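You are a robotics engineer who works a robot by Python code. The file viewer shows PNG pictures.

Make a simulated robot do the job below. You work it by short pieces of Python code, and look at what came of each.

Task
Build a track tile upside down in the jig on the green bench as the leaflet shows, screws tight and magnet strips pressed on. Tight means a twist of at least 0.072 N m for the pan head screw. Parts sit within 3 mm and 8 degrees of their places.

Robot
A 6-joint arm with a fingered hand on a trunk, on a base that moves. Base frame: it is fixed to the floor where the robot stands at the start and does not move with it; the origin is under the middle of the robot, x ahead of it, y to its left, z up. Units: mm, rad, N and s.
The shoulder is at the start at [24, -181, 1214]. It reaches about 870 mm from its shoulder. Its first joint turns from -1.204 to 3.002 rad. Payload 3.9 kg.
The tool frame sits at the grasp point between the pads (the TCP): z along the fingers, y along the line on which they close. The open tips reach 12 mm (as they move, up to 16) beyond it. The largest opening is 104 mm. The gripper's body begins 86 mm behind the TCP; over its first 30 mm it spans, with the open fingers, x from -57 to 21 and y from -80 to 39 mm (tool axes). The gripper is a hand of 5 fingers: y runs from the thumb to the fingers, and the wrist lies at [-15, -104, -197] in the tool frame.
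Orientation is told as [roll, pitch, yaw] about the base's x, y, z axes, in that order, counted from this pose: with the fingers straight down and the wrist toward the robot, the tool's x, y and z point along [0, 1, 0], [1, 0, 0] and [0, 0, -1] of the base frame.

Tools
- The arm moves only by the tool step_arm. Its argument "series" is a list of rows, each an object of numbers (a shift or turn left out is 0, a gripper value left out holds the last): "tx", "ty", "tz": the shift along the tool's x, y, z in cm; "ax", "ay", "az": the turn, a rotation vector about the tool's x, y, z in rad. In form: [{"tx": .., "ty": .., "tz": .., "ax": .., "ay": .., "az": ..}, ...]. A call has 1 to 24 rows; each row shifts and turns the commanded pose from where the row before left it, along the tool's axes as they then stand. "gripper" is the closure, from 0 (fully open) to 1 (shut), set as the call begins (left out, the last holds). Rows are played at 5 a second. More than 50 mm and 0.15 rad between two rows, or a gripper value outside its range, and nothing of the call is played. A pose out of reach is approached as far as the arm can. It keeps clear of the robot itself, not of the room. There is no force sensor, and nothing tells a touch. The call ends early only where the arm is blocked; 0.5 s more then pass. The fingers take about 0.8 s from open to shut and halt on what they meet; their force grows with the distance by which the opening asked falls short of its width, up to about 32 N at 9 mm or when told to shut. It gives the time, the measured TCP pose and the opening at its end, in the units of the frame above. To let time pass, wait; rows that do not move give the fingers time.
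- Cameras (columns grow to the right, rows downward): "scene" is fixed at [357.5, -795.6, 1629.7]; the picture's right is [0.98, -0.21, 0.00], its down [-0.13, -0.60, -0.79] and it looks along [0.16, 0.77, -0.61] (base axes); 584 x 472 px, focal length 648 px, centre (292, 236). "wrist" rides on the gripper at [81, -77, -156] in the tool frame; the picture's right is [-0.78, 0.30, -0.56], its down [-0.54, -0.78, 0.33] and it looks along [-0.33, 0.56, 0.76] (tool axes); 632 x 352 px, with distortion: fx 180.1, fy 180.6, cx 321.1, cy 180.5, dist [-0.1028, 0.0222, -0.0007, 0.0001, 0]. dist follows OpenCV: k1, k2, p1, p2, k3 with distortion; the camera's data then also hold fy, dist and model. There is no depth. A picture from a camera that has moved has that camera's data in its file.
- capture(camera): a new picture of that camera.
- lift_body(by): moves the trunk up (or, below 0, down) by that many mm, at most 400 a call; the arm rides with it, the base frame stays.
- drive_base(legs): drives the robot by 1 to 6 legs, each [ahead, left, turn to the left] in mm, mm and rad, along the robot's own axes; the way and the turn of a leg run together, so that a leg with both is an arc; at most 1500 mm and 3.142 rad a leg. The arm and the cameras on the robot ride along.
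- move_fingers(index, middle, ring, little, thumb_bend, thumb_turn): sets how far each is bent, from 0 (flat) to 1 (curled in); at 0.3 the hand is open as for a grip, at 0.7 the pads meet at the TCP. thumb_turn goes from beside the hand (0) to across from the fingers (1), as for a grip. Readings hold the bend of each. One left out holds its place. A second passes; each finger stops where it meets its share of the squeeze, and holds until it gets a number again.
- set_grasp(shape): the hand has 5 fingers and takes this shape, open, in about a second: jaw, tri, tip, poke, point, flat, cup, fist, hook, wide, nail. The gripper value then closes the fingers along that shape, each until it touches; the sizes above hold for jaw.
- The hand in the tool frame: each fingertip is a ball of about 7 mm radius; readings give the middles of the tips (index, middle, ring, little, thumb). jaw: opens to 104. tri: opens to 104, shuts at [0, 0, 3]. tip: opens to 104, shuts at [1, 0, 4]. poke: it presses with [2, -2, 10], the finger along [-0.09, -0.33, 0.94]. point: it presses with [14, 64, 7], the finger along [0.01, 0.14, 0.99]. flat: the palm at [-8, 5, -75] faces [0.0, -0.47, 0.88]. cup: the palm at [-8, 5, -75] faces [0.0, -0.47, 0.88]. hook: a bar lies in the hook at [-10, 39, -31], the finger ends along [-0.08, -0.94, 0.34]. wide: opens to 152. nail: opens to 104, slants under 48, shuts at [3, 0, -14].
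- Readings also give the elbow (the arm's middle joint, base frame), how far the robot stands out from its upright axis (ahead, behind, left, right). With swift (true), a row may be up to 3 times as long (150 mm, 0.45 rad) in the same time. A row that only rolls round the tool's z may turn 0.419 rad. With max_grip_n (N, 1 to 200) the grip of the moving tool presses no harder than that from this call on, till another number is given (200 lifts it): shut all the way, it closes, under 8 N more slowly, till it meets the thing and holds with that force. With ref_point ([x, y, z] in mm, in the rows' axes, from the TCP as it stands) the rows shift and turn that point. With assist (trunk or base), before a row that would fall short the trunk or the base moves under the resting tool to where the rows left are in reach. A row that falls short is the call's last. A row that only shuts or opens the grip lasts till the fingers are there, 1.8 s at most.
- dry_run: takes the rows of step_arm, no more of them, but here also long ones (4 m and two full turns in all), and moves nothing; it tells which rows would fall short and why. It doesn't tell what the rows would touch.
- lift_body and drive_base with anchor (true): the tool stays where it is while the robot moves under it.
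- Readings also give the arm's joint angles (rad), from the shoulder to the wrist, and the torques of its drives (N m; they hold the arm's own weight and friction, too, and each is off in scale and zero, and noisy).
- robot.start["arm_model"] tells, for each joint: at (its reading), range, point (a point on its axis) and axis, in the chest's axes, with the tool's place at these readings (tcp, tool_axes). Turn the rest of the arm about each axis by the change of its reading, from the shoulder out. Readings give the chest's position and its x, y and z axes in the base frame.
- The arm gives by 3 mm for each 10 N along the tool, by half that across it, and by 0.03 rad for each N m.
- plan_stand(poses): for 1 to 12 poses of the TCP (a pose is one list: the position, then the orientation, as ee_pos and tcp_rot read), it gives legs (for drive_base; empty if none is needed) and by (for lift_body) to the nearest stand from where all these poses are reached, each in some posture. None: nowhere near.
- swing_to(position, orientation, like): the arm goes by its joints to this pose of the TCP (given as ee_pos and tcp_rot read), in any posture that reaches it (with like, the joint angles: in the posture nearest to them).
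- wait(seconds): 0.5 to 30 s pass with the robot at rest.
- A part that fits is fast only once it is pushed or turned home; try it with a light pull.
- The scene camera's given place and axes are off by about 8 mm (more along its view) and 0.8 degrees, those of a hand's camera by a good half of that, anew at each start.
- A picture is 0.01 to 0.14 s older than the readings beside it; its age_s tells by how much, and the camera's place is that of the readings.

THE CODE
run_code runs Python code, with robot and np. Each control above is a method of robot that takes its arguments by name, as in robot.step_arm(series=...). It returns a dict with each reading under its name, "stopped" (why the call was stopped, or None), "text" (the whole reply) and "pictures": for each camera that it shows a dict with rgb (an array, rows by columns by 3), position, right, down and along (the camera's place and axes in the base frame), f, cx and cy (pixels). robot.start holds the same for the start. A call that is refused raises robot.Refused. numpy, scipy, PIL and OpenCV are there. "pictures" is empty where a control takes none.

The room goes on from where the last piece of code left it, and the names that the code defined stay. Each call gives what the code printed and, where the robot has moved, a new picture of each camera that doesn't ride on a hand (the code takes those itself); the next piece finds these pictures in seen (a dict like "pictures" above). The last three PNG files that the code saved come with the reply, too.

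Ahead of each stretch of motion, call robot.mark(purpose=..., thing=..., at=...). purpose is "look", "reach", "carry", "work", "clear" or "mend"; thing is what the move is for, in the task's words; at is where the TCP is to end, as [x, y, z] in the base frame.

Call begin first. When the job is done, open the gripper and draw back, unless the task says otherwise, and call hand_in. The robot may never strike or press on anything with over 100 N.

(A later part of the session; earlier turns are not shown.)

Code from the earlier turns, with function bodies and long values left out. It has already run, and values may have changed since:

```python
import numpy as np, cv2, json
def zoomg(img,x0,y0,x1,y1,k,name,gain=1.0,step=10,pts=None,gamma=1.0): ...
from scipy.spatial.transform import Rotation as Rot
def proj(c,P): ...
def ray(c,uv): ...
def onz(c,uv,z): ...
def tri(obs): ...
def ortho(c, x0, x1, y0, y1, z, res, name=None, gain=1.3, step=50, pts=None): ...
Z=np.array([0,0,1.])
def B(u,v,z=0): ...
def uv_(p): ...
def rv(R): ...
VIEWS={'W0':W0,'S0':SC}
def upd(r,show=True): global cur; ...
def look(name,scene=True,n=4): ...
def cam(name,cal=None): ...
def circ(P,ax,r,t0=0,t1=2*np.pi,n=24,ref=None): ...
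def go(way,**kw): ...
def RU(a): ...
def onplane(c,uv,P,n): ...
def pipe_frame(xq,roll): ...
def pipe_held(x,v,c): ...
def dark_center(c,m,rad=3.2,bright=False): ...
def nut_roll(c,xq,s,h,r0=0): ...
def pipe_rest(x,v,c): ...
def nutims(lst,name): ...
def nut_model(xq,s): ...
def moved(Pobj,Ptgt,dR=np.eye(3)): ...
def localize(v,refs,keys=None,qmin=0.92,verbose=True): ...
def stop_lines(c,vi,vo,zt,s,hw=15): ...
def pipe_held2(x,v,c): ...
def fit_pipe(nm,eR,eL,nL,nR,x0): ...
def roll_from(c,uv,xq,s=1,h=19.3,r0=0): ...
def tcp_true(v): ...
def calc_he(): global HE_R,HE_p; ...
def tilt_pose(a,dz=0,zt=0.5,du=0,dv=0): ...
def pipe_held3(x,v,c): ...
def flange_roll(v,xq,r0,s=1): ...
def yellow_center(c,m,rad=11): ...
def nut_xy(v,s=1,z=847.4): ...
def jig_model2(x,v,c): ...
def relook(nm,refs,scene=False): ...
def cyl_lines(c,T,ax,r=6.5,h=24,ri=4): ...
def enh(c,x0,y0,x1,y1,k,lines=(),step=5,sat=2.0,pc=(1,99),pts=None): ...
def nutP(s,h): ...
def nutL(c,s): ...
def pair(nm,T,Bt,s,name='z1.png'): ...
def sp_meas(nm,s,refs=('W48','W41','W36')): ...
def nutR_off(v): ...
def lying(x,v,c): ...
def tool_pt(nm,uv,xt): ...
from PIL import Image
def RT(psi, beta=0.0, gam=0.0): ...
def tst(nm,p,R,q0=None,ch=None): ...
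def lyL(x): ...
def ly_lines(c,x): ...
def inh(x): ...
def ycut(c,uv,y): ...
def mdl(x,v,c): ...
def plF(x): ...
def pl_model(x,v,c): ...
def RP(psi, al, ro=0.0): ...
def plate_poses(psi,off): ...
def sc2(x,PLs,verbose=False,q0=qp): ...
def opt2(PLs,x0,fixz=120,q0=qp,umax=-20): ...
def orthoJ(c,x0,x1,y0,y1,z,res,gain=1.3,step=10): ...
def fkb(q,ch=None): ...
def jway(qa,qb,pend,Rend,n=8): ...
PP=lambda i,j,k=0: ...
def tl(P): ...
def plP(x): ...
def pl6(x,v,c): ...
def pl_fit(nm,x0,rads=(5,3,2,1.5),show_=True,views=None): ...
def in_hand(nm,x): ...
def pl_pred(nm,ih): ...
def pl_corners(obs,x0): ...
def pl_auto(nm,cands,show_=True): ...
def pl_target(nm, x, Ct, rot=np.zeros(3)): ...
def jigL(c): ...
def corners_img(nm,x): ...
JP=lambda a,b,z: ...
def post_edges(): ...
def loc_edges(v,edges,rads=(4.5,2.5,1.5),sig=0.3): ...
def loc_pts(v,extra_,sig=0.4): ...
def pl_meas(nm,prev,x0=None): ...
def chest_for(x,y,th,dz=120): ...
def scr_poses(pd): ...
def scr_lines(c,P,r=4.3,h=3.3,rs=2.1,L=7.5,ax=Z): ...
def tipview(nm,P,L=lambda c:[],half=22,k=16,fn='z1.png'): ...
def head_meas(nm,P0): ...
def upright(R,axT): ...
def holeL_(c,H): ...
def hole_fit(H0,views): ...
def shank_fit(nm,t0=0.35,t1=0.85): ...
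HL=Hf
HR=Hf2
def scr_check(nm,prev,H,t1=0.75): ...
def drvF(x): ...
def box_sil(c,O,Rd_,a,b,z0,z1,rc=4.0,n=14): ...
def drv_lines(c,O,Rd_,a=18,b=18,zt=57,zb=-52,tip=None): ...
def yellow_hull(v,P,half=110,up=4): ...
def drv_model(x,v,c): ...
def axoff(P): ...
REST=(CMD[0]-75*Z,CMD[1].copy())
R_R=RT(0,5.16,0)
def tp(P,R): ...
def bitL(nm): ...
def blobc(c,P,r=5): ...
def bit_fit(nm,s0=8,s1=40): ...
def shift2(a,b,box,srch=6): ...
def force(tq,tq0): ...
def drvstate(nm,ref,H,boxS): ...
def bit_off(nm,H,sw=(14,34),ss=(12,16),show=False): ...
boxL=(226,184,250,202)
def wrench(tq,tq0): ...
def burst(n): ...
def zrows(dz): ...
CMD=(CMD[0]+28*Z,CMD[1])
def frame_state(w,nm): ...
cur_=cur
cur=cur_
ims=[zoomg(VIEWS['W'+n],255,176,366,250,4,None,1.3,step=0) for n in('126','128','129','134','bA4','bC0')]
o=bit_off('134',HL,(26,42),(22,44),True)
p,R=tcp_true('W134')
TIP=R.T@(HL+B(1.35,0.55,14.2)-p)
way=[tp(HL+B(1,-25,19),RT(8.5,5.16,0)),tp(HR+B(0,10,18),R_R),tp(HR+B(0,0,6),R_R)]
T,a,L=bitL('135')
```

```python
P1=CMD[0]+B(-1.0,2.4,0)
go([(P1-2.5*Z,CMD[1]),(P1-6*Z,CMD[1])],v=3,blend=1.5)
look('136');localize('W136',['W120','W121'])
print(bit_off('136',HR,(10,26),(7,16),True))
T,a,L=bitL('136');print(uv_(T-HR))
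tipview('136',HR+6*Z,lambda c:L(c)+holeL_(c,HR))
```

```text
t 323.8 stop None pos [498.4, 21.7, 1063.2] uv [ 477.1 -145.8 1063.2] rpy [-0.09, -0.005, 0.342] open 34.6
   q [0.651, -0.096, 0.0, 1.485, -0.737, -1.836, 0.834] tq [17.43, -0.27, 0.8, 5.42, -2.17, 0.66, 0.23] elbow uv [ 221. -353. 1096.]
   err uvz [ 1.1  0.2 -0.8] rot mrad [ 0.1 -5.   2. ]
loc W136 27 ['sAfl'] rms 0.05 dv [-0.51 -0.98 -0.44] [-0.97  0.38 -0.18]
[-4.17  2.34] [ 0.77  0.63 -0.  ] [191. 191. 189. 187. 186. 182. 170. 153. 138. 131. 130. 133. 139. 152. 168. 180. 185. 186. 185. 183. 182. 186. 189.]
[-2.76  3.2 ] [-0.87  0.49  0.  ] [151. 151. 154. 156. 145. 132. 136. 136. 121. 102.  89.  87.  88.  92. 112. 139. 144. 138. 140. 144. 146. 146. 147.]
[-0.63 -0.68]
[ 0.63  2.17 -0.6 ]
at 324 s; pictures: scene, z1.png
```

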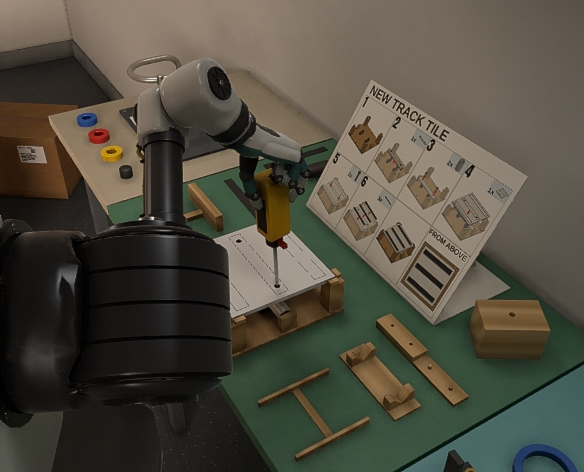

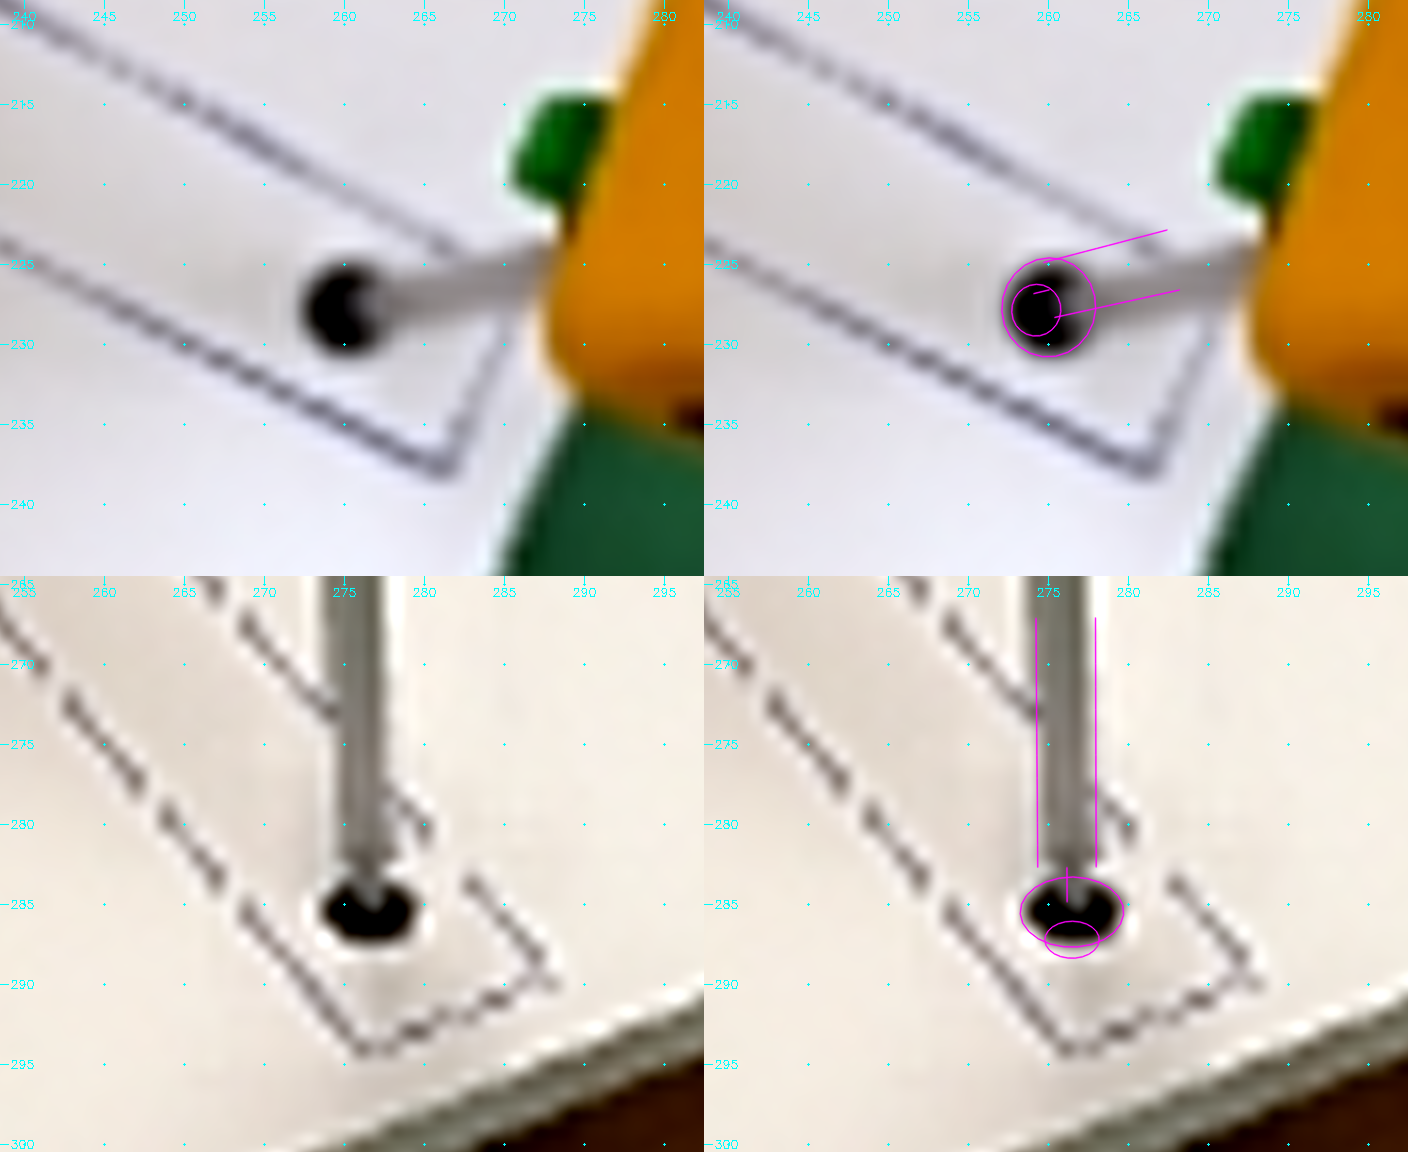

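```python
tq0=np.mean([VIEWS['W'+k]['read']['joint torques'] for k in('135','136')],0)
Tn=CMD[0]+CMD[1]@TIP
e=B(-0.87,0.49,0);dR=Rot.from_rotvec(np.cross(e,Z)*0.02).as_matrix()
print('top moves',uv_(dR@(180*Z)-180*Z))
R2=dR@CMD[1]
r1=go([(CMD[0]+B(0.4,0.5,-4),CMD[1]),(Tn+B(0.4,0.5,-16)-R2@TIP,R2)],v=3,blend=1,hold=2)
bB=burst(10);r2=robot.wait(seconds=0.5);bC=burst(6);sC=robot.capture(camera='scene')['pictures']['scene']
r3=robot.step_arm(series=zrows([4,9,12,10]));upd(r3);CMD=(CMD[0]+35*Z,CMD[1])
for r in (r1,r2): print(r['time'],r['ee_pos'],r['tcp_rot'],r['joint torques'],wrench(r['joint torques'],tq0)[0].round(3).tolist())
look('137');localize('W137',['W120','W121'])
R0_=tcp_true('W137')[1]
def frame_state(w,nm):
    w=dict(w);w['tcp']=VIEWS['W136']['tcp'];w['read']=VIEWS['W136']['read'];VIEWS[nm]=w
    localize(nm,['W121','W120'],verbose=False,qmin=0.88)
    p,R=tcp_true(nm)
    a=shift2(VIEWS['W136'],w,(341,203,354,217),6)[0];b=shift2(VIEWS['W136'],w,(300,226,322,234),7)[0]
    return uv_(p),(uv_(rv(R@R0_.T))*1000).round(1),a,b
for nm,b in(('D',bB),('E',bC)):
    for i,w in enumerate(b): print(nm,i,*frame_state(w,'Wb%s%d'%(nm,i)))
print('137',*frame_state(VIEWS['W137'],'Wb137'))
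ims=[zoomg(w,255,176,366,250,3,None,1.3,step=0) for w in bB[:10]+bC[:6]]
Image.fromarray(np.concatenate([np.concatenate(ims[i:i+4],1) for i in(0,4,8,12)],0)).save('z1.png')
```

```text
top moves [ 3.13 -1.76 -0.04]
t 326.0 stop None pos [502.8, 21.2, 1056.8] uv [ 481.1 -147.7 1056.8] rpy [-0.074, 0.009, 0.345] open 34.8
   q [0.641, -0.072, 0.0, 1.487, -0.689, -1.826, 0.848] tq [8.34, -1.87, 0.99, 0.49, 0.78, -0.56, 0.16] elbow uv [ 228. -358. 1092.]
   err uvz [ 1.5 -0.5  8.7] rot mrad [ 6.3 -8.4  4.8]
t 329.2 stop None pos [502.3, 20.2, 1082.1] uv [ 480.3 -148.5 1082.1] rpy [-0.082, 0.019, 0.345] open 33.3
   q [0.688, -0.077, 0.0, 1.506, -0.703, -1.888, 0.805] tq [18.09, 1.29, 0.86, 5.15, -1.98, 0.61, 0.2] elbow uv [ 230. -346. 1102.]
326.0 [502.8, 21.2, 1056.8] [-0.074, 0.009, 0.345] [8.34, -1.87, 0.99, 0.49, 0.78, -0.56, 0.16] [1.794, -0.983, 18.786, -0.101]
327.4 [502.6, 21.4, 1056.3] [-0.074, 0.009, 0.345] [8.84, -1.37, 1.03, 1.0, 0.6, -0.52, 0.13] [1.759, -0.772, 17.247, -0.112]
loc W137 28 ['sAfl'] rms 0.06 dv [ 0.09 -0.85  0.33] [-0.25 -2.08 -0.48]
D 0 [ 480.94 -148.46 1056.61] [ 10.2 -10.7   1.4] [2.73 1.44] [4.62 4.01]
D 1 [ 480.73 -148.74 1055.74] [ 9.1 -9.9  0.8] [2.73 1.71] [4.21 3.99]
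D 2 [ 480.81 -148.76 1055.75] [ 9.1 -9.7  1.6] [2.93 2.11] [5.18 4.86]
D 3 [ 481.04 -148.31 1056.73] [11.1 -9.3  4.7] [2.83 2.04] [5.18 4.72]
D 4 [ 481.04 -148.51 1056.67] [10.7 -9.7  3.2] [2.75 1.59] [5.11 4.04]
D 5 [ 480.61 -148.46 1055.36] [ 9.  -9.7  1.2] [2.67 1.83] [4.05 3.89]
D 6 [ 480.71 -148.42 1055.55] [ 9.  -9.4  2.5] [3.06 2.75] [7.15 5.84]
D 7 [ 481.2  -147.86 1056.57] [10.2 -9.2  3.6] [2.96 2.4 ] [3.49 5.39]
D 8 [ 481.02 -147.82 1056.57] [10.  -9.2  2.1] [2.85 1.79] [4.56 4.29]
D 9 [ 480.88 -148.44 1055.83] [ 8.6 -7.9  1.1] [2.75 1.88] [4.46 4.22]
E 0 [ 480.96 -148.05 1056.44] [ 9.6 -8.8  1.3] [2.82 1.71] [4.94 4.12]
E 1 [ 480.76 -148.41 1055.46] [ 8.1 -7.6  0.7] [2.67 1.65] [3.16 3.82]
E 2 [ 480.89 -148.24 1055.47] [ 9.2 -8.3  3.3] [3.16 3.41] [-1.73  6.97]
E 3 [ 480.96 -148.19 1056.13] [10.  -8.9  2.6] [2.85 1.81] [4.34 4.25]
E 4 [ 481.17 -148.13 1056.29] [ 9.1 -8.5  1.2] [2.7  1.57] [4.13 3.81]
E 5 [ 480.85 -148.16 1055.66] [ 8.3 -7.5  1.6] [3.06 2.87] [6.77 6.02]
137 [ 479.18 -148.07 1081.48] [-0.1 -0.1  0. ] [2.2  0.59] [2.65 2.54]
at 329 s; pictures: scene, z1.png
```

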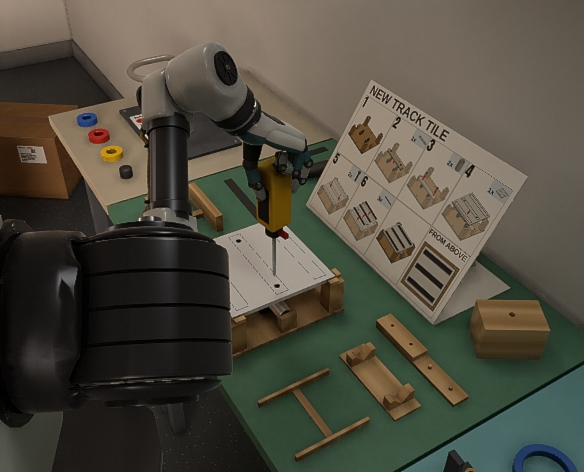

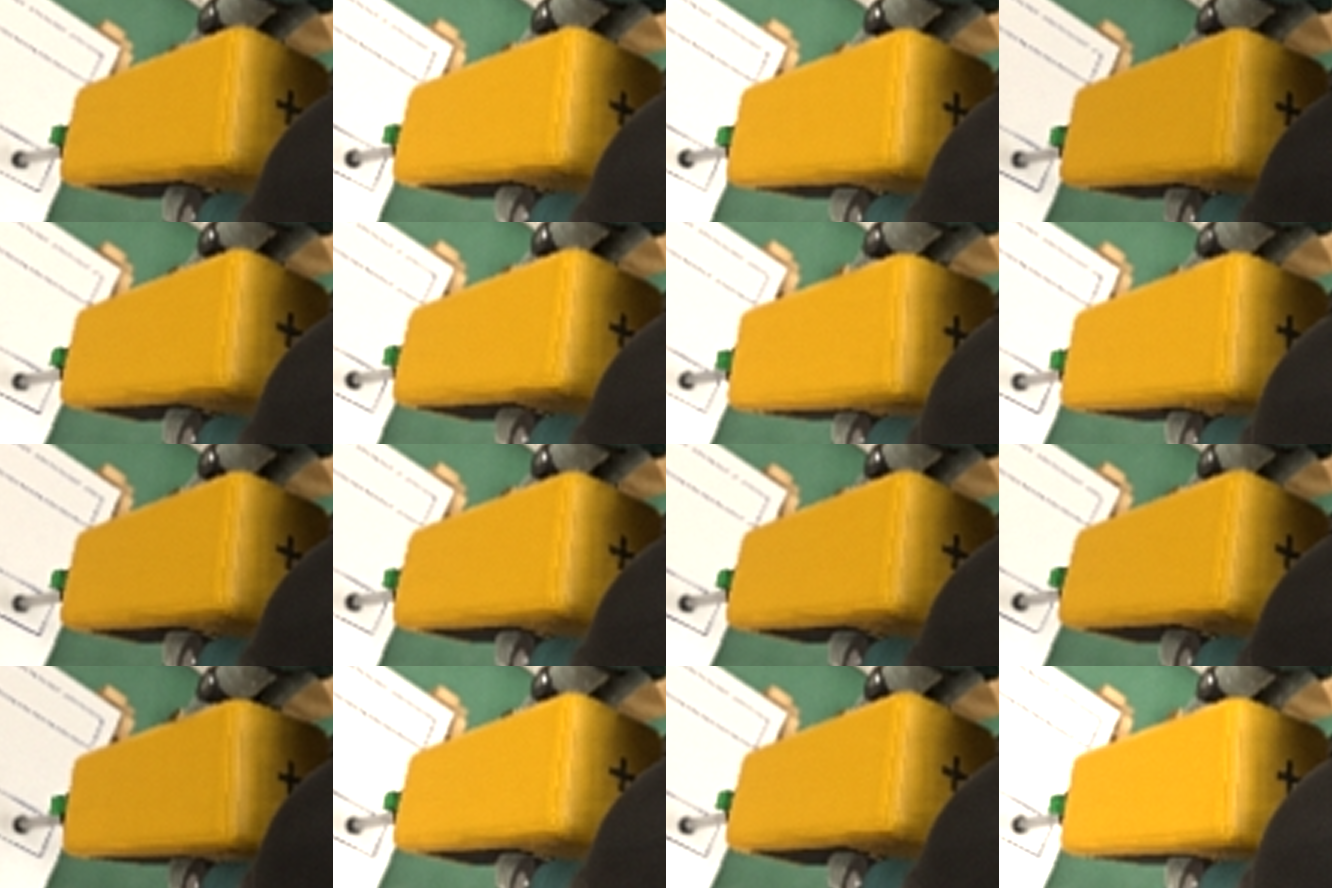

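```python
cw,cs=cam('W137'),cam('S137')
a=zoomg(cw,250,170,375,255,7,None,1.3);b=zoomg(cs,240,150,320,295,6,None,1.4)
H=max(a.shape[0],b.shape[0]);pad=lambda x:np.pad(x,((0,H-x.shape[0]),(0,0),(0,0)))
Image.fromarray(np.concatenate([pad(a),pad(b)],1)).save('z1.png')
print(cur['fingertips'],cur['bend'])
print(bit_off('137',HR,(32,50),(32,44),True),bit_off('137',HR,(32,50),(70,84),True))
```

```text
[[9.9, 22.4, 2.9], [-8.4, 25.3, 4.0], [-24.7, -3.9, -66.3], [-36.6, -5.0, -70.2], [-3.0, -26.9, 2.8]] [0.58, 0.55, 1.0, 1.0, 0.58, 1.0]
[-5.25  0.92] [ 0.78  0.62 -0.  ] [199. 197. 197. 196. 191. 182. 169. 159. 154. 153. 158. 167. 179. 190. 197. 201. 205. 208. 210. 210. 209. 209. 208.]
[1.56 6.73] [-0.87  0.49  0.  ] [157. 157. 157. 156. 156. 156. 156. 156. 156. 153. 155. 170. 154.  99.  75.  84.  86.  95. 122. 143. 148. 144. 144.]
[-5.25  0.92] [ 0.78  0.62 -0.  ] [199. 197. 197. 196. 191. 182. 169. 159. 154. 153. 158. 167. 179. 190. 197. 201. 205. 208. 210. 210. 209. 209. 208.]
[1.43 7.69] [-0.87  0.49  0.  ] [158. 158. 158. 158. 158. 158. 158. 159. 159. 158. 162. 170. 141.  78.  57.  71.  79.  87. 107. 143. 166. 161. 155.]
[-3.93  1.47] [-4.21  1.83]
at 329 s; pictures: z1.png
```

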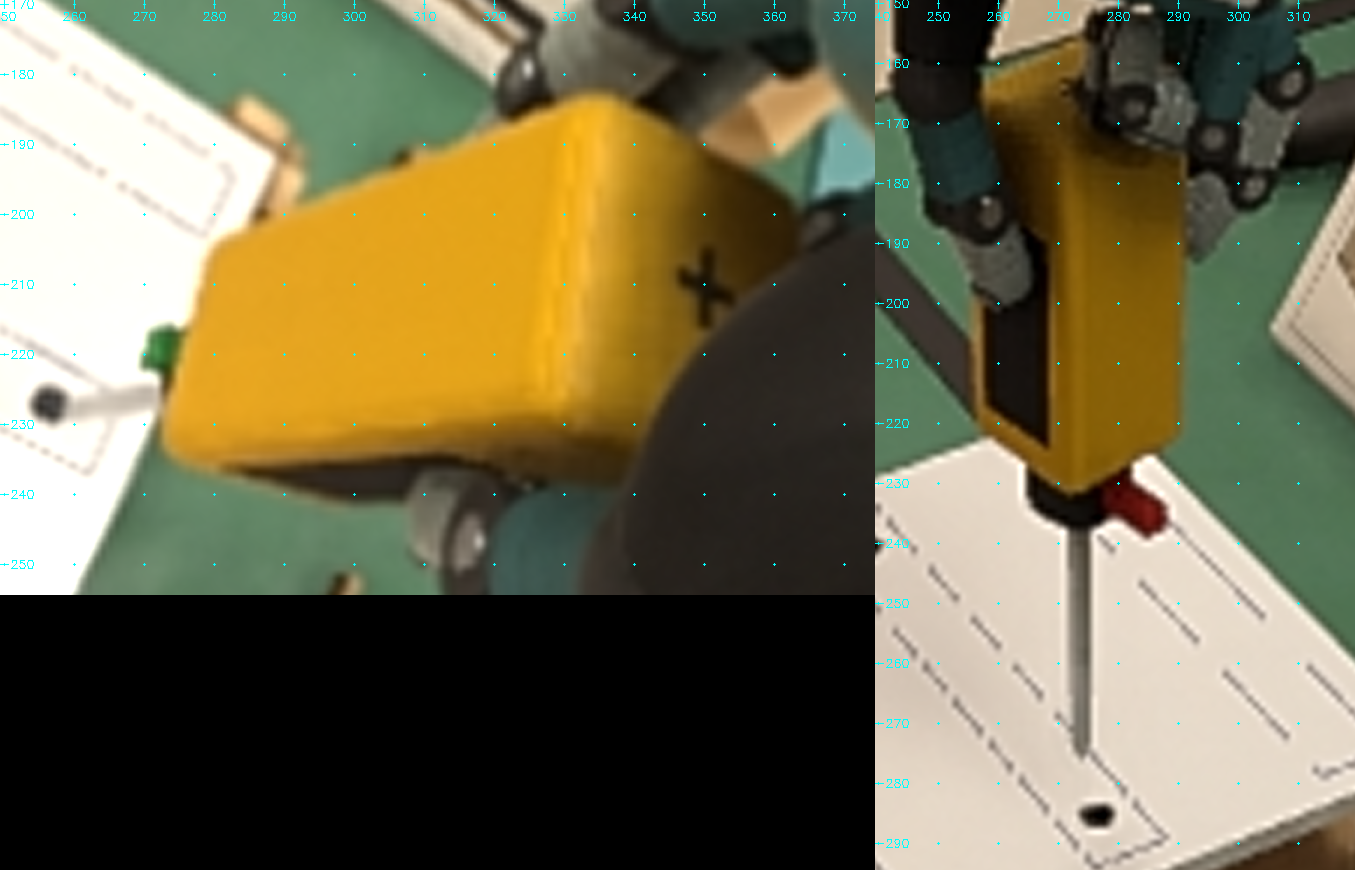

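```python
p,R=tcp_true('W137')
Ptop,e=tri([(cw,(350.0,210.2)),(cs,(273.4,164.4))]);print('top',uv_(Ptop-HR),e,R.T@(Ptop-p))
zs=np.arange(10,35,0.1);k=np.argmin([abs(proj(cs,HR+B(-3.9,1.4,z))[0][1]-276.1) for z in zs]);Pt=HR+B(-3.9,1.4,zs[k]);print('tip',uv_(Pt-HR),R.T@(Pt-p),np.linalg.norm(Ptop-Pt))
TIP=R.T@(Pt-p);TOP=R.T@(Ptop-p);AX=(TIP-TOP)/np.linalg.norm(TIP-TOP);print(AX,uv_(R@AX))
zr=Ptop[2]-120.5;Pr=onz(cs,(285.6,236.0),zr);d=uv_(Pr-(Ptop+R@AX*120.5));print(d,np.degrees(np.arctan2(d[1],d[0])))
c0=cam('S119');p0_,R0__=tcp_true('W119');Pt0=p0_+R0__@np.array([-3.5,0.2,-33.5]);Pr0=onz(c0,(533.2,273.8),Pt0[2]-120.5);d=uv_(Pr0-Pt0);print(d,np.degrees(np.arctan2(d[1],d[0])))
c0=cam('S121');p0_,R0__=tcp_true('W121');Pt0=p0_+R0__@np.array([-3.5,0.2,-33.5]);Pr0=onz(c0,(283.3,244.5),Pt0[2]-120.5);d=uv_(Pr0-Pt0);print(d,np.degrees(np.arctan2(d[1],d[0])))
```

```text
top [ -4.02   1.32 241.39] [array([ 0.05, -0.06]), array([-0.03,  0.03])] [ -2.66  -3.01 -40.96]
tip [-3.9  1.4 21.9] [ 15.76   0.94 177.72] 219.49312102570707
[0.08 0.02 1.  ] [ 0.  0. -1.]
[  7.86 -23.94  -0.  ] -71.81504353026568
[ -12.68  -22.03 -120.5 ] -119.92112759408013
[  -1.02  -25.72 -120.5 ] -92.28116606176212
at 329 s; pictures: none, as the robot has not moved
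```

```python
Hb=B(789.9,-391.6,871.0)
Rnow=CMD[1]
def yawed(R,deg): return Rot.from_rotvec(Z*np.radians(deg)).as_matrix()@R
R_B=upright(yawed(Rnow,-46),-AX);print(uv_(R_B@AX),uv_(R_B[:,1]))
way=[tp(HR+B(20,-16,30),yawed(Rnow,-3)),tp(Hb+B(-22,10,36),upright(yawed(Rnow,-43),-AX)),tp(Hb+B(0,0,11),R_B)]
go(way,v=33,dry=True)
tst('in',Hb-R_B@TIP-66*Z,R_B)
```

```text
[ 0.  0. -1.] [ 0.69 -0.72 -0.02]
[ 491. -157. 1086.] [ 0.69 -0.03  1.51 -0.67 -1.91  0.82] e0.0 sv116 elbow [ 243. -351. 1102.]
[ 514. -175. 1089.] [ 0.69  0.04  1.52 -0.62 -1.94  0.85] e0.0 sv113 elbow [ 266. -361. 1103.]
[ 538. -195. 1089.] [ 0.69  0.12  1.51 -0.56 -1.96  0.89] e0.0 sv109 elbow [ 287. -373. 1104.]
[ 561. -214. 1089.] [ 0.69  0.19  1.5  -0.51 -1.97  0.94] e0.0 sv104 elbow [ 308. -386. 1106.]
[ 585. -233. 1088.] [ 0.68  0.26  1.48 -0.45 -1.98  0.99] e0.0 sv99 elbow [ 327. -399. 1110.]
[ 608. -252. 1088.] [ 0.69  0.33  1.45 -0.39 -1.99  1.04] e0.0 sv94 elbow [ 346. -413. 1116.]
[ 632. -271. 1088.] [ 0.69  0.4   1.4  -0.34 -1.98  1.08] e0.0 sv89 elbow [ 362. -425. 1123.]
[ 655. -291. 1087.] [ 0.7   0.46  1.35 -0.3  -1.97  1.13] e0.0 sv84 elbow [ 378. -436. 1132.]
[ 679. -310. 1087.] [ 0.72  0.52  1.28 -0.26 -1.95  1.17] e0.0 sv79 elbow [ 391. -445. 1142.]
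[ 702. -329. 1086.] [ 0.74  0.57  1.2  -0.23 -1.92  1.2 ] e0.0 sv73 elbow [ 403. -452. 1153.]
[ 726. -348. 1086.] [ 0.78  0.61  1.1  -0.22 -1.88  1.23] e0.0 sv66 elbow [ 414. -455. 1167.]
[ 749. -367. 1086.] [ 0.83  0.64  0.97 -0.22 -1.82  1.25] e0.0 sv58 elbow [ 424. -455. 1183.]
[ 771. -384. 1081.] [ 0.91  0.66  0.8  -0.25 -1.74  1.27] e0.0 sv48 elbow [ 432. -449. 1202.]
[ 785. -391. 1067.] [ 0.98  0.66  0.63 -0.28 -1.64  1.3 ] e0.0 sv37 elbow [ 435. -440. 1218.]
[ 791. -394. 1060.] [ 1.02  0.65  0.54 -0.3  -1.59  1.32] e0.0 sv30 elbow [ 437. -435. 1227.]
15 every row is in reach
fingertips at the last pose, as now bent (base frame): [[902.0, -110.0, 1055.0], [897.0, -126.0, 1056.0], [867.0, -123.0, 1127.0], [861.0, -133.0, 1133.0], [852.0, -99.0, 1057.0]]
in [ 791. -394.  983.] q [ 1.13  0.61  0.12 -0.39 -1.28  1.45] e24.0 sv0 elbow [ 434. -413. 1249.] wrist [ 722. -320. 1183.] cam [ 807. -275. 1133.]
at 329 s; pictures: scene
```

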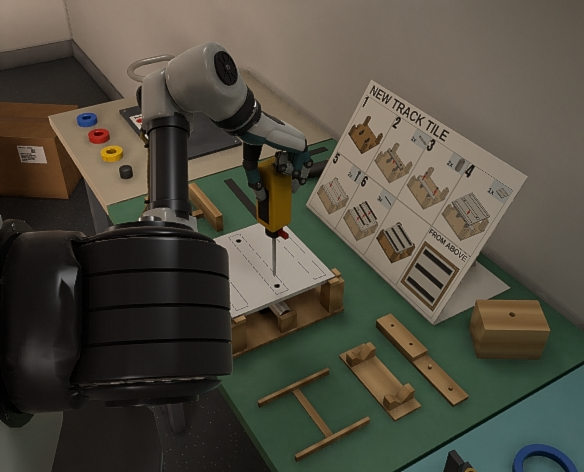

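```python
for d in(-28,-30,-32,-34,-36,-38):
    Rb=upright(yawed(Rnow,d),-AX);tst(str(d),Hb-Rb@TIP-64*Z,Rb)
tst('orig',REST[0],REST[1])
```

```text
-28 [ 792. -393.  985.] q [ 0.74  0.67  0.74 -0.12 -1.41  1.15] e0.0 sv44 elbow [ 423. -476. 1168.] wrist [ 704. -345. 1185.] cam [ 770. -276. 1135.]
-30 [ 791. -393.  985.] q [ 0.76  0.66  0.71 -0.15 -1.41  1.18] e0.0 sv42 elbow [ 424. -471. 1172.] wrist [ 705. -342. 1185.] cam [ 774. -275. 1135.]
-32 [ 791. -393.  985.] q [ 0.79  0.66  0.67 -0.17 -1.41  1.21] e0.0 sv39 elbow [ 424. -465. 1176.] wrist [ 707. -339. 1185.] cam [ 778. -275. 1135.]
-34 [ 791. -394.  985.] q [ 0.82  0.65  0.63 -0.19 -1.41  1.23] e0.0 sv36 elbow [ 425. -459. 1181.] wrist [ 709. -336. 1185.] cam [ 782. -274. 1135.]
-36 [ 791. -394.  985.] q [ 0.85  0.64  0.58 -0.21 -1.41  1.26] e0.0 sv33 elbow [ 426. -454. 1186.] wrist [ 711. -333. 1185.] cam [ 786. -274. 1135.]
-38 [ 791. -394.  985.] q [ 0.88  0.64  0.53 -0.24 -1.41  1.29] e0.0 sv29 elbow [ 426. -447. 1193.] wrist [ 713. -331. 1185.] cam [ 790. -274. 1135.]
orig [ 788. -393.  994.] q [ 0.74  0.67  0.76 -0.15 -1.45  1.19] e0.0 sv46 elbow [ 422. -474. 1168.] wrist [ 700. -338. 1192.] cam [ 770. -273. 1142.]
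at 329 s; pictures: none, as the robot has not moved
```

```python
R_B=upright(yawed(Rnow,-36),-AX)
way=[tp(HR+B(20,-16,30),yawed(Rnow,-3)),tp(Hb+B(-22,10,36),upright(yawed(Rnow,-34),-AX)),tp(Hb+B(0,0,11),R_B)]
robot.mark(purpose='carry',thing='power driver back to its block',at=list(Hb-R_B@TIP-63*Z))
go(way,v=32)
look('138');localize('W138',['W119','W115','W116'])
print(bit_off('138',Hb,(22,40),(18,28),True))
T,a,L=bitL('138');print(uv_(T-Hb),uv_(a)*1000)
tipview('138',Hb+8*Z,lambda c:L(c)+[proj(c,circ(Hb,5.0))] if False else L(c))
print(blobc(cam('W138'),Hb),proj(cam('W138'),Hb),blobc(cam('S138'),Hb),proj(cam('S138'),Hb))
```

```text
t 332.7 stop None pos [876.8, -106.4, 1059.5] uv [ 791.1 -392.7 1059.5] rpy [-0.088, 0.013, -0.29] open 33.7
   q [0.871, 0.681, 0.0, 0.794, -0.204, -1.628, 1.178] tq [15.74, 14.33, 0.91, 5.89, -2.57, 0.18, 0.19] elbow uv [ 433. -461. 1196.]
   err uvz [-0.2  0.9 -0.9] rot mrad [-6.2 -1.7 -1.6]
loc W138 12 ['blkFL', 'rkBL'] rms 0.14 dv [ 0.79  0.62 -0.07] [-4.73 -0.36 -1.07]
[-7.17 -1.92] [ 1.    0.01 -0.  ] [130. 130. 128. 120. 106.  93.  87.  87.  93. 105. 117. 125. 127. 128. 129. 130. 130. 130. 130. 131. 131. 131. 132.]
[2.68 6.59] [-0.55  0.83  0.  ] [73. 73. 72. 70. 69. 68. 69. 68. 65. 63. 63. 62. 64. 64. 61. 60. 61. 63. 65. 67. 67. 68. 68.]
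[-4.57  2.54]
[ 1.16 -1.1  10.82] [   1.69   -9.4  -999.95]
(array([256.88, 229.42]), np.float64(19.938898127782846)) [[256.57 229.27]] (array([511.63, 313.76]), np.float64(19.790732175582512)) [[511.74 313.9 ]]
at 333 s; pictures: scene, z1.png
```

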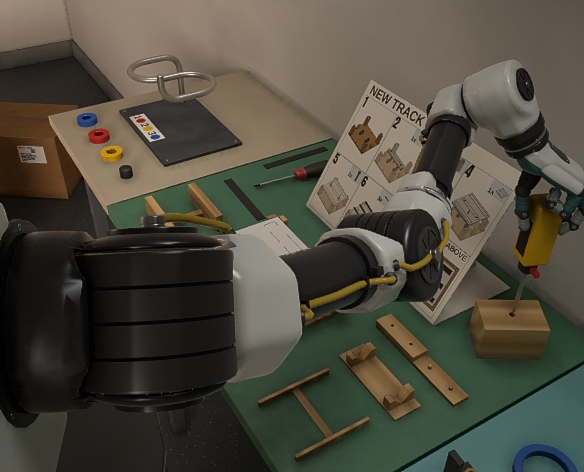

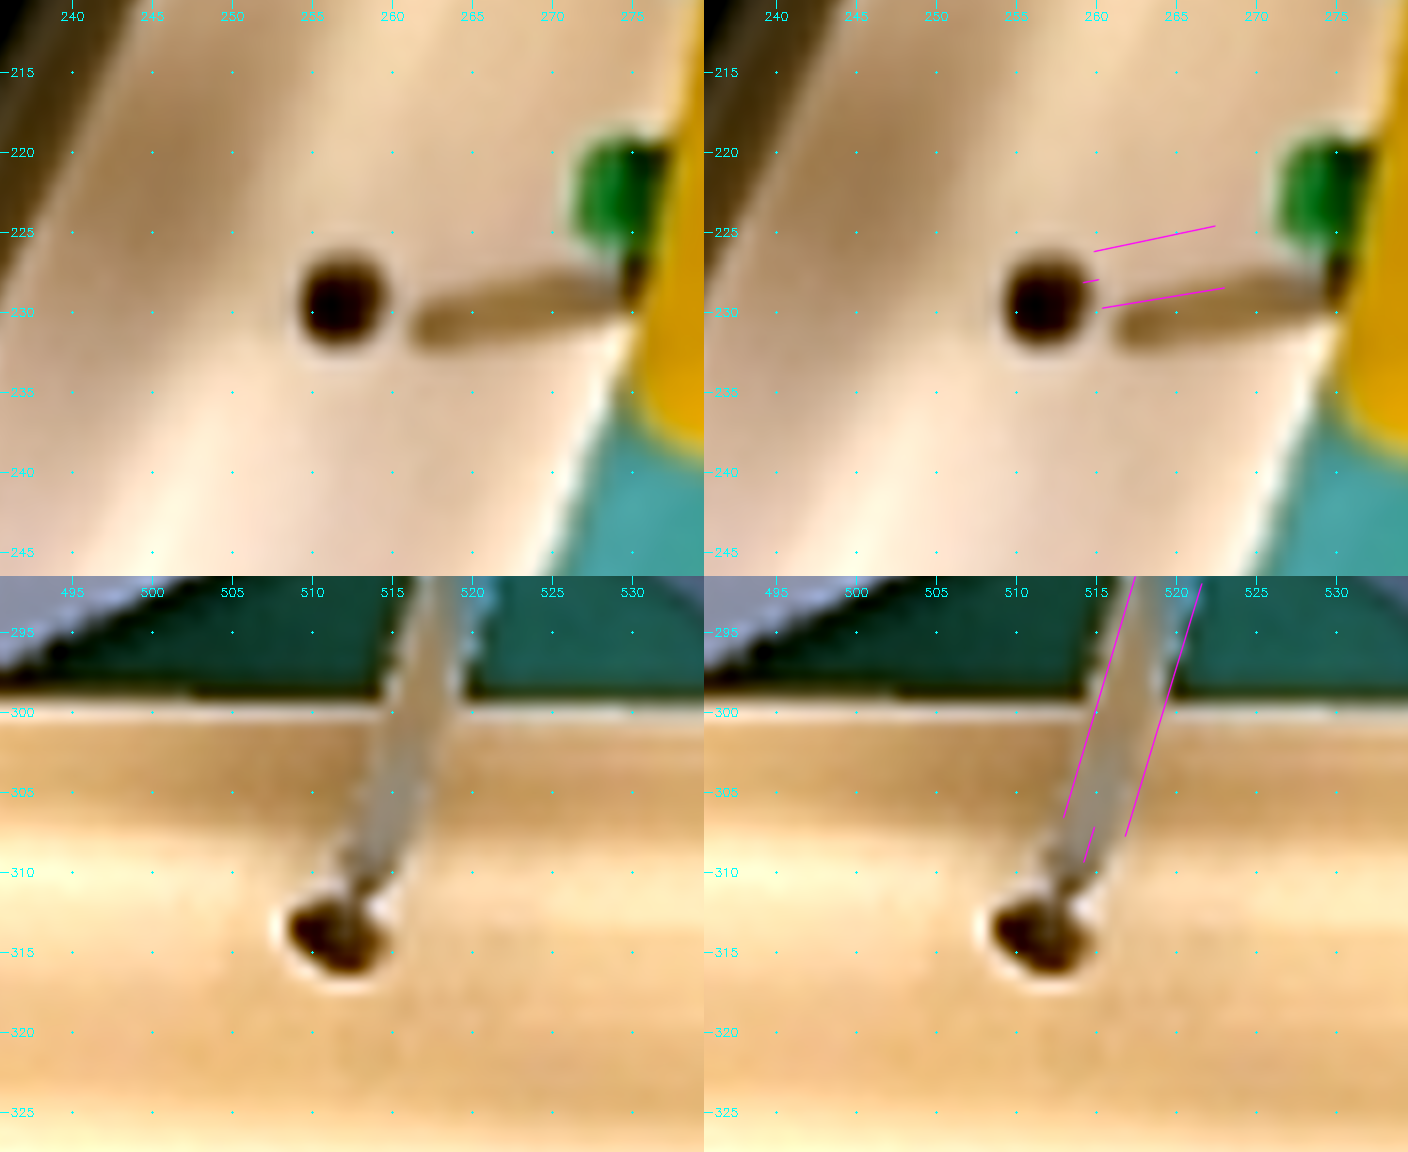

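```python
cw,cs=cam('W138'),cam('S138');p,R=tcp_true('W138')
Ph,e=tri([(cs,(511.63,313.9)),(cw,(256.85,229.4))]);print('hole',uv_(Ph),e)
Pt,e=tri([(cs,(512.8,312.0)),(cw,(260.7,231.4))]);print('tip',uv_(Pt-Ph),e,R.T@(Pt-p))
d=shift2(VIEWS['W137'],VIEWS['W138'],(344,204,353,217),5);print(d)
o=cw['position'];r_=ray(cw,np.array([350.0,210.2])+d[0]);Ptop=onplane(cw,np.array([350.0,210.2])+d[0],p+R@TOP,R[:,2]);print('top',uv_(Ptop-Ph),R.T@(Ptop-p),np.linalg.norm(Ptop-Pt))
a=zoomg(cw,250,170,375,255,7,None,1.3);b=zoomg(cs,495,170,584,320,6,None,1.4,pts=proj(cs,np.array([Ptop,Pt,Ptop+(Pt-Ptop)*0.6])))
H=max(a.shape[0],b.shape[0])
Image.fromarray(np.concatenate([pad(a),pad(b)],1)).save('z1.png');print(cur['fingertips'])
```

```text
hole [ 789.49 -391.83  871.4 ] [array([ 0.09, -0.  ]), array([-0.05,  0.06])]
tip [-4.37 -3.43  9.5 ] [array([-0.18,  0.  ]), array([ 0.1 , -0.13])] [ 10.3   -2.33 179.17]
(array([0.13, 0.16]), np.float32(0.982))
top [  1.     1.18 229.91] [ -2.79  -3.16 -40.96] 220.5236175598827
[[8.9, 21.9, 2.3], [-8.4, 25.3, 4.0], [-24.7, -3.9, -66.3], [-36.6, -5.0, -70.2], [-6.6, -26.1, 2.1]]
at 333 s; pictures: z1.png
```

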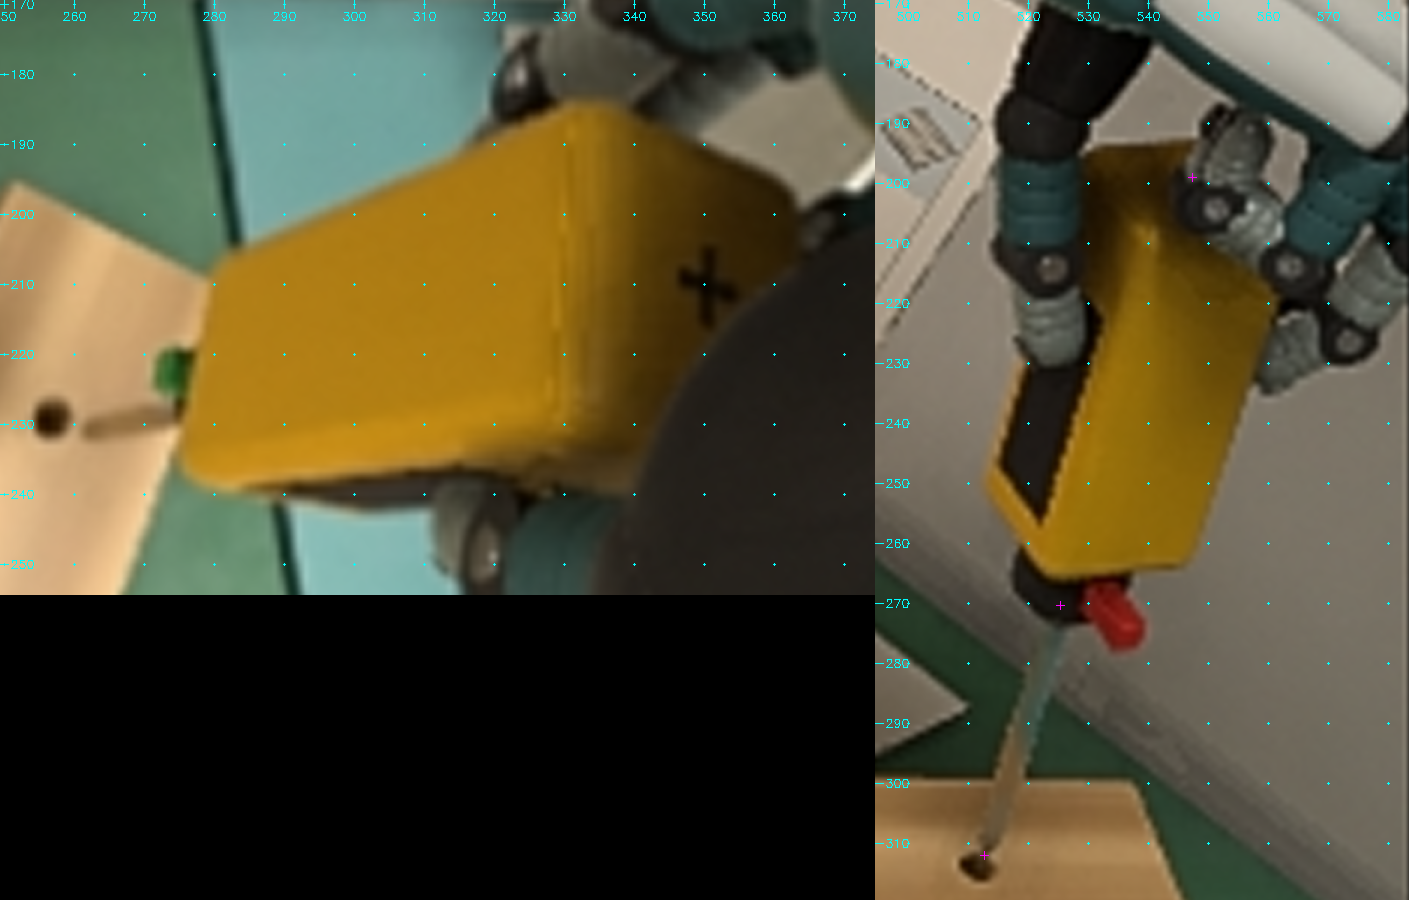

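```python
TIP=R.T@(Pt-p);TOP=R.T@(Ptop-p);AX=(TIP-TOP)/np.linalg.norm(TIP-TOP)
dR=upright(R,-AX)@R.T
w1=moved(Pt,Ph+7*Z,dR);w2=moved(Pt,Ph-9*Z,dR)
go([w1,w2],v=4.5,blend=1.5)
look('139');localize('W139',['W119','W138'])
T,a,L=bitL('139');print(uv_(T-Ph),uv_(a)*1000,cur['fingertips'])
print(shift2(VIEWS['W138'],VIEWS['W139'],(344,204,353,217),5),shift2(VIEWS['W138'],VIEWS['W139'],(272,228,290,242),5))
print(force(cur['joint torques'],VIEWS['W138']['read']['joint torques'])[0])
tipview('139',Ph+8*Z,L)
```

```text
t 334.6 stop None pos [877.8, -105.5, 1041.9] uv [ 792.4 -392.2 1041.9] rpy [-0.051, 0.009, -0.291] open 33.7
   q [0.805, 0.688, 0.0, 0.836, -0.164, -1.595, 1.229] tq [16.08, 15.36, 0.85, 5.76, -2.59, 0.24, 0.16] elbow uv [ 430. -475. 1184.]
   err uvz [ 1.1  1.7 -0.1] rot mrad [ 0.5 -2.4 -3.2]
loc W139 10 ['blkFL'] rms 0.14 dv [ 1.05 -1.09  0.55] [ 1.09  1.46 -1.88]
[  1.18   1.57 -10.18] [   0.73   11.91 -999.93] [[8.9, 21.9, 2.3], [-8.4, 25.3, 4.0], [-24.7, -3.9, -66.3], [-36.6, -5.0, -70.2], [-6.6, -26.1, 2.1]]
(array([-0.07, -0.02]), np.float32(0.999)) (array([ 0.73, -0.22]), np.float32(0.93))
[-0.37  0.67 -0.88]
at 335 s; pictures: scene, z1.png
```

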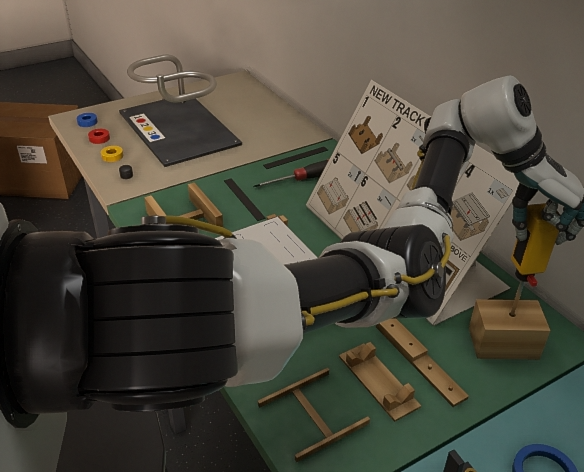

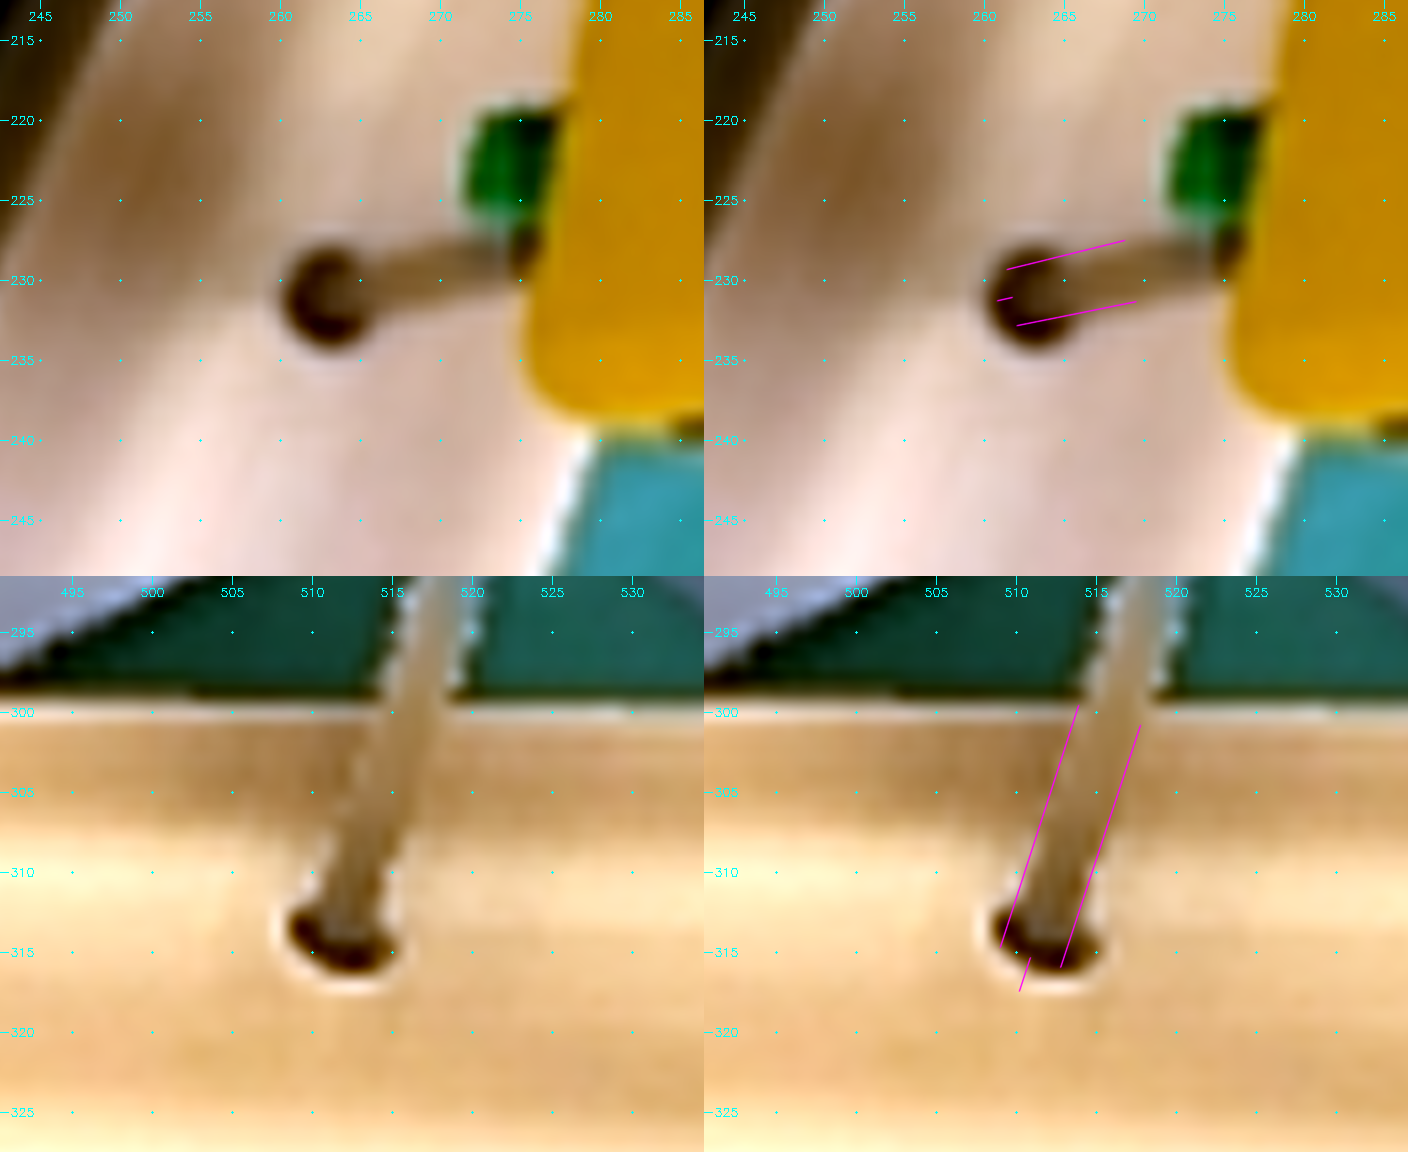

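```python
go([(CMD[0]+B(-0.7,-0.5,-55.5),CMD[1])],v=12)
look('140');localize('W140',['W116','W115','W139'])
T,a,L=bitL('140');print(uv_(T-Ph),uv_(a)*1000,cur['fingertips'])
print(shift2(VIEWS['W138'],VIEWS['W140'],(344,204,353,217),5))
print(force(cur['joint torques'],VIEWS['W139']['read']['joint torques'])[0])
a=zoomg(VIEWS['S117'],480,220,570,340,6,None,1.4);b=zoomg(VIEWS['S140'],480,220,570,340,6,None,1.4);c=zoomg(VIEWS['S115'],480,220,570,340,6,None,1.4)
Image.fromarray(np.concatenate([c,a,b],1)).save('z1.png')
```

```text
t 336.2 stop None pos [877.7, -107.4, 987.6] uv [ 791.6 -394.   987.6] rpy [-0.048, 0.009, -0.29] open 32.9
   q [0.763, 0.656, 0.0, 0.737, -0.171, -1.47, 1.292] tq [15.3, 16.42, 0.98, 5.87, -2.55, 0.1, 0.21] elbow uv [ 422. -473. 1169.]
   err uvz [1.1 0.4 1.1] rot mrad [ 3.  -4.1 -2.2]
loc W140 8 ['blkFL'] rms 0.18 dv [ 0.62  0.2  -0.82] [-5.38 -0.64 -1.38]
[ -0.45   0.64 -64.9 ] [  -0.66    6.17 -999.98] [[7.3, 22.0, 4.0], [-8.4, 25.3, 4.0], [-24.7, -3.9, -66.3], [-36.6, -5.0, -70.2], [-5.8, -27.3, 2.0]]
(array([-0.53, -0.36]), np.float32(0.996))
[-0.8   1.06  0.38]
at 336 s; pictures: scene, z1.png
```

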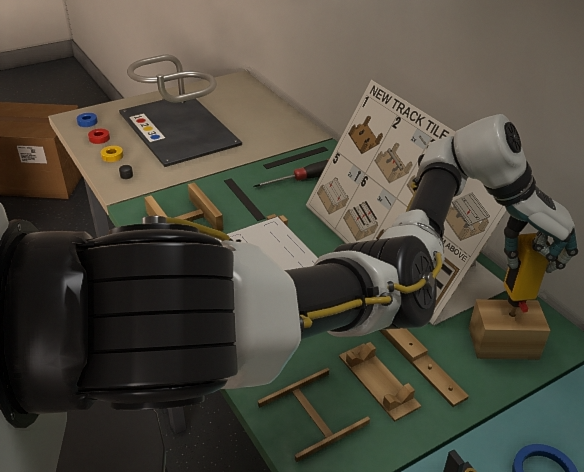

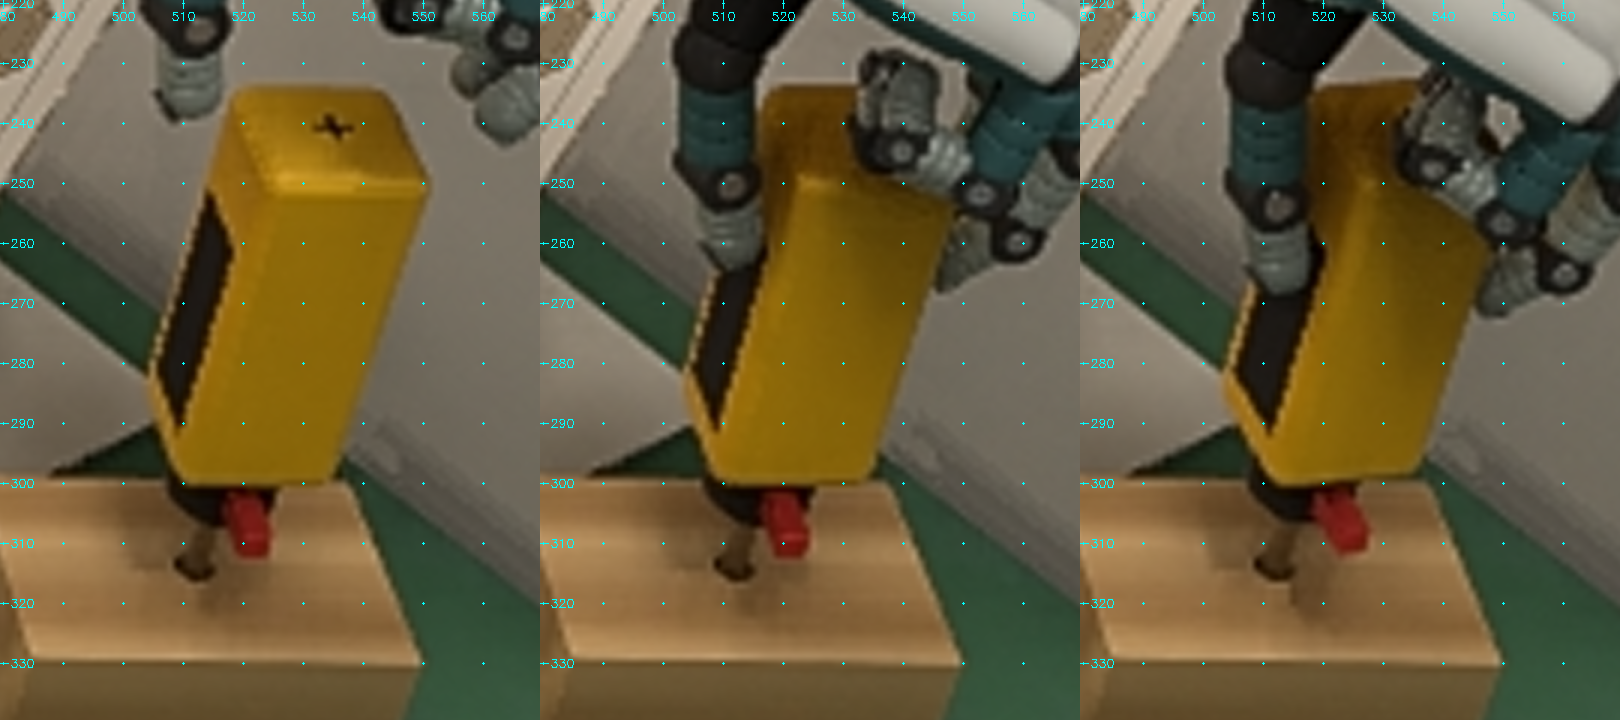

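```python
ims=[ortho(cam(v),330,960,-200,400,802,1.2,None,1.4,50) for v in('W134','S140')]
Image.fromarray(np.concatenate(ims,1)).save('z1.png')
```

```text
at 336 s; pictures: z1.png
```

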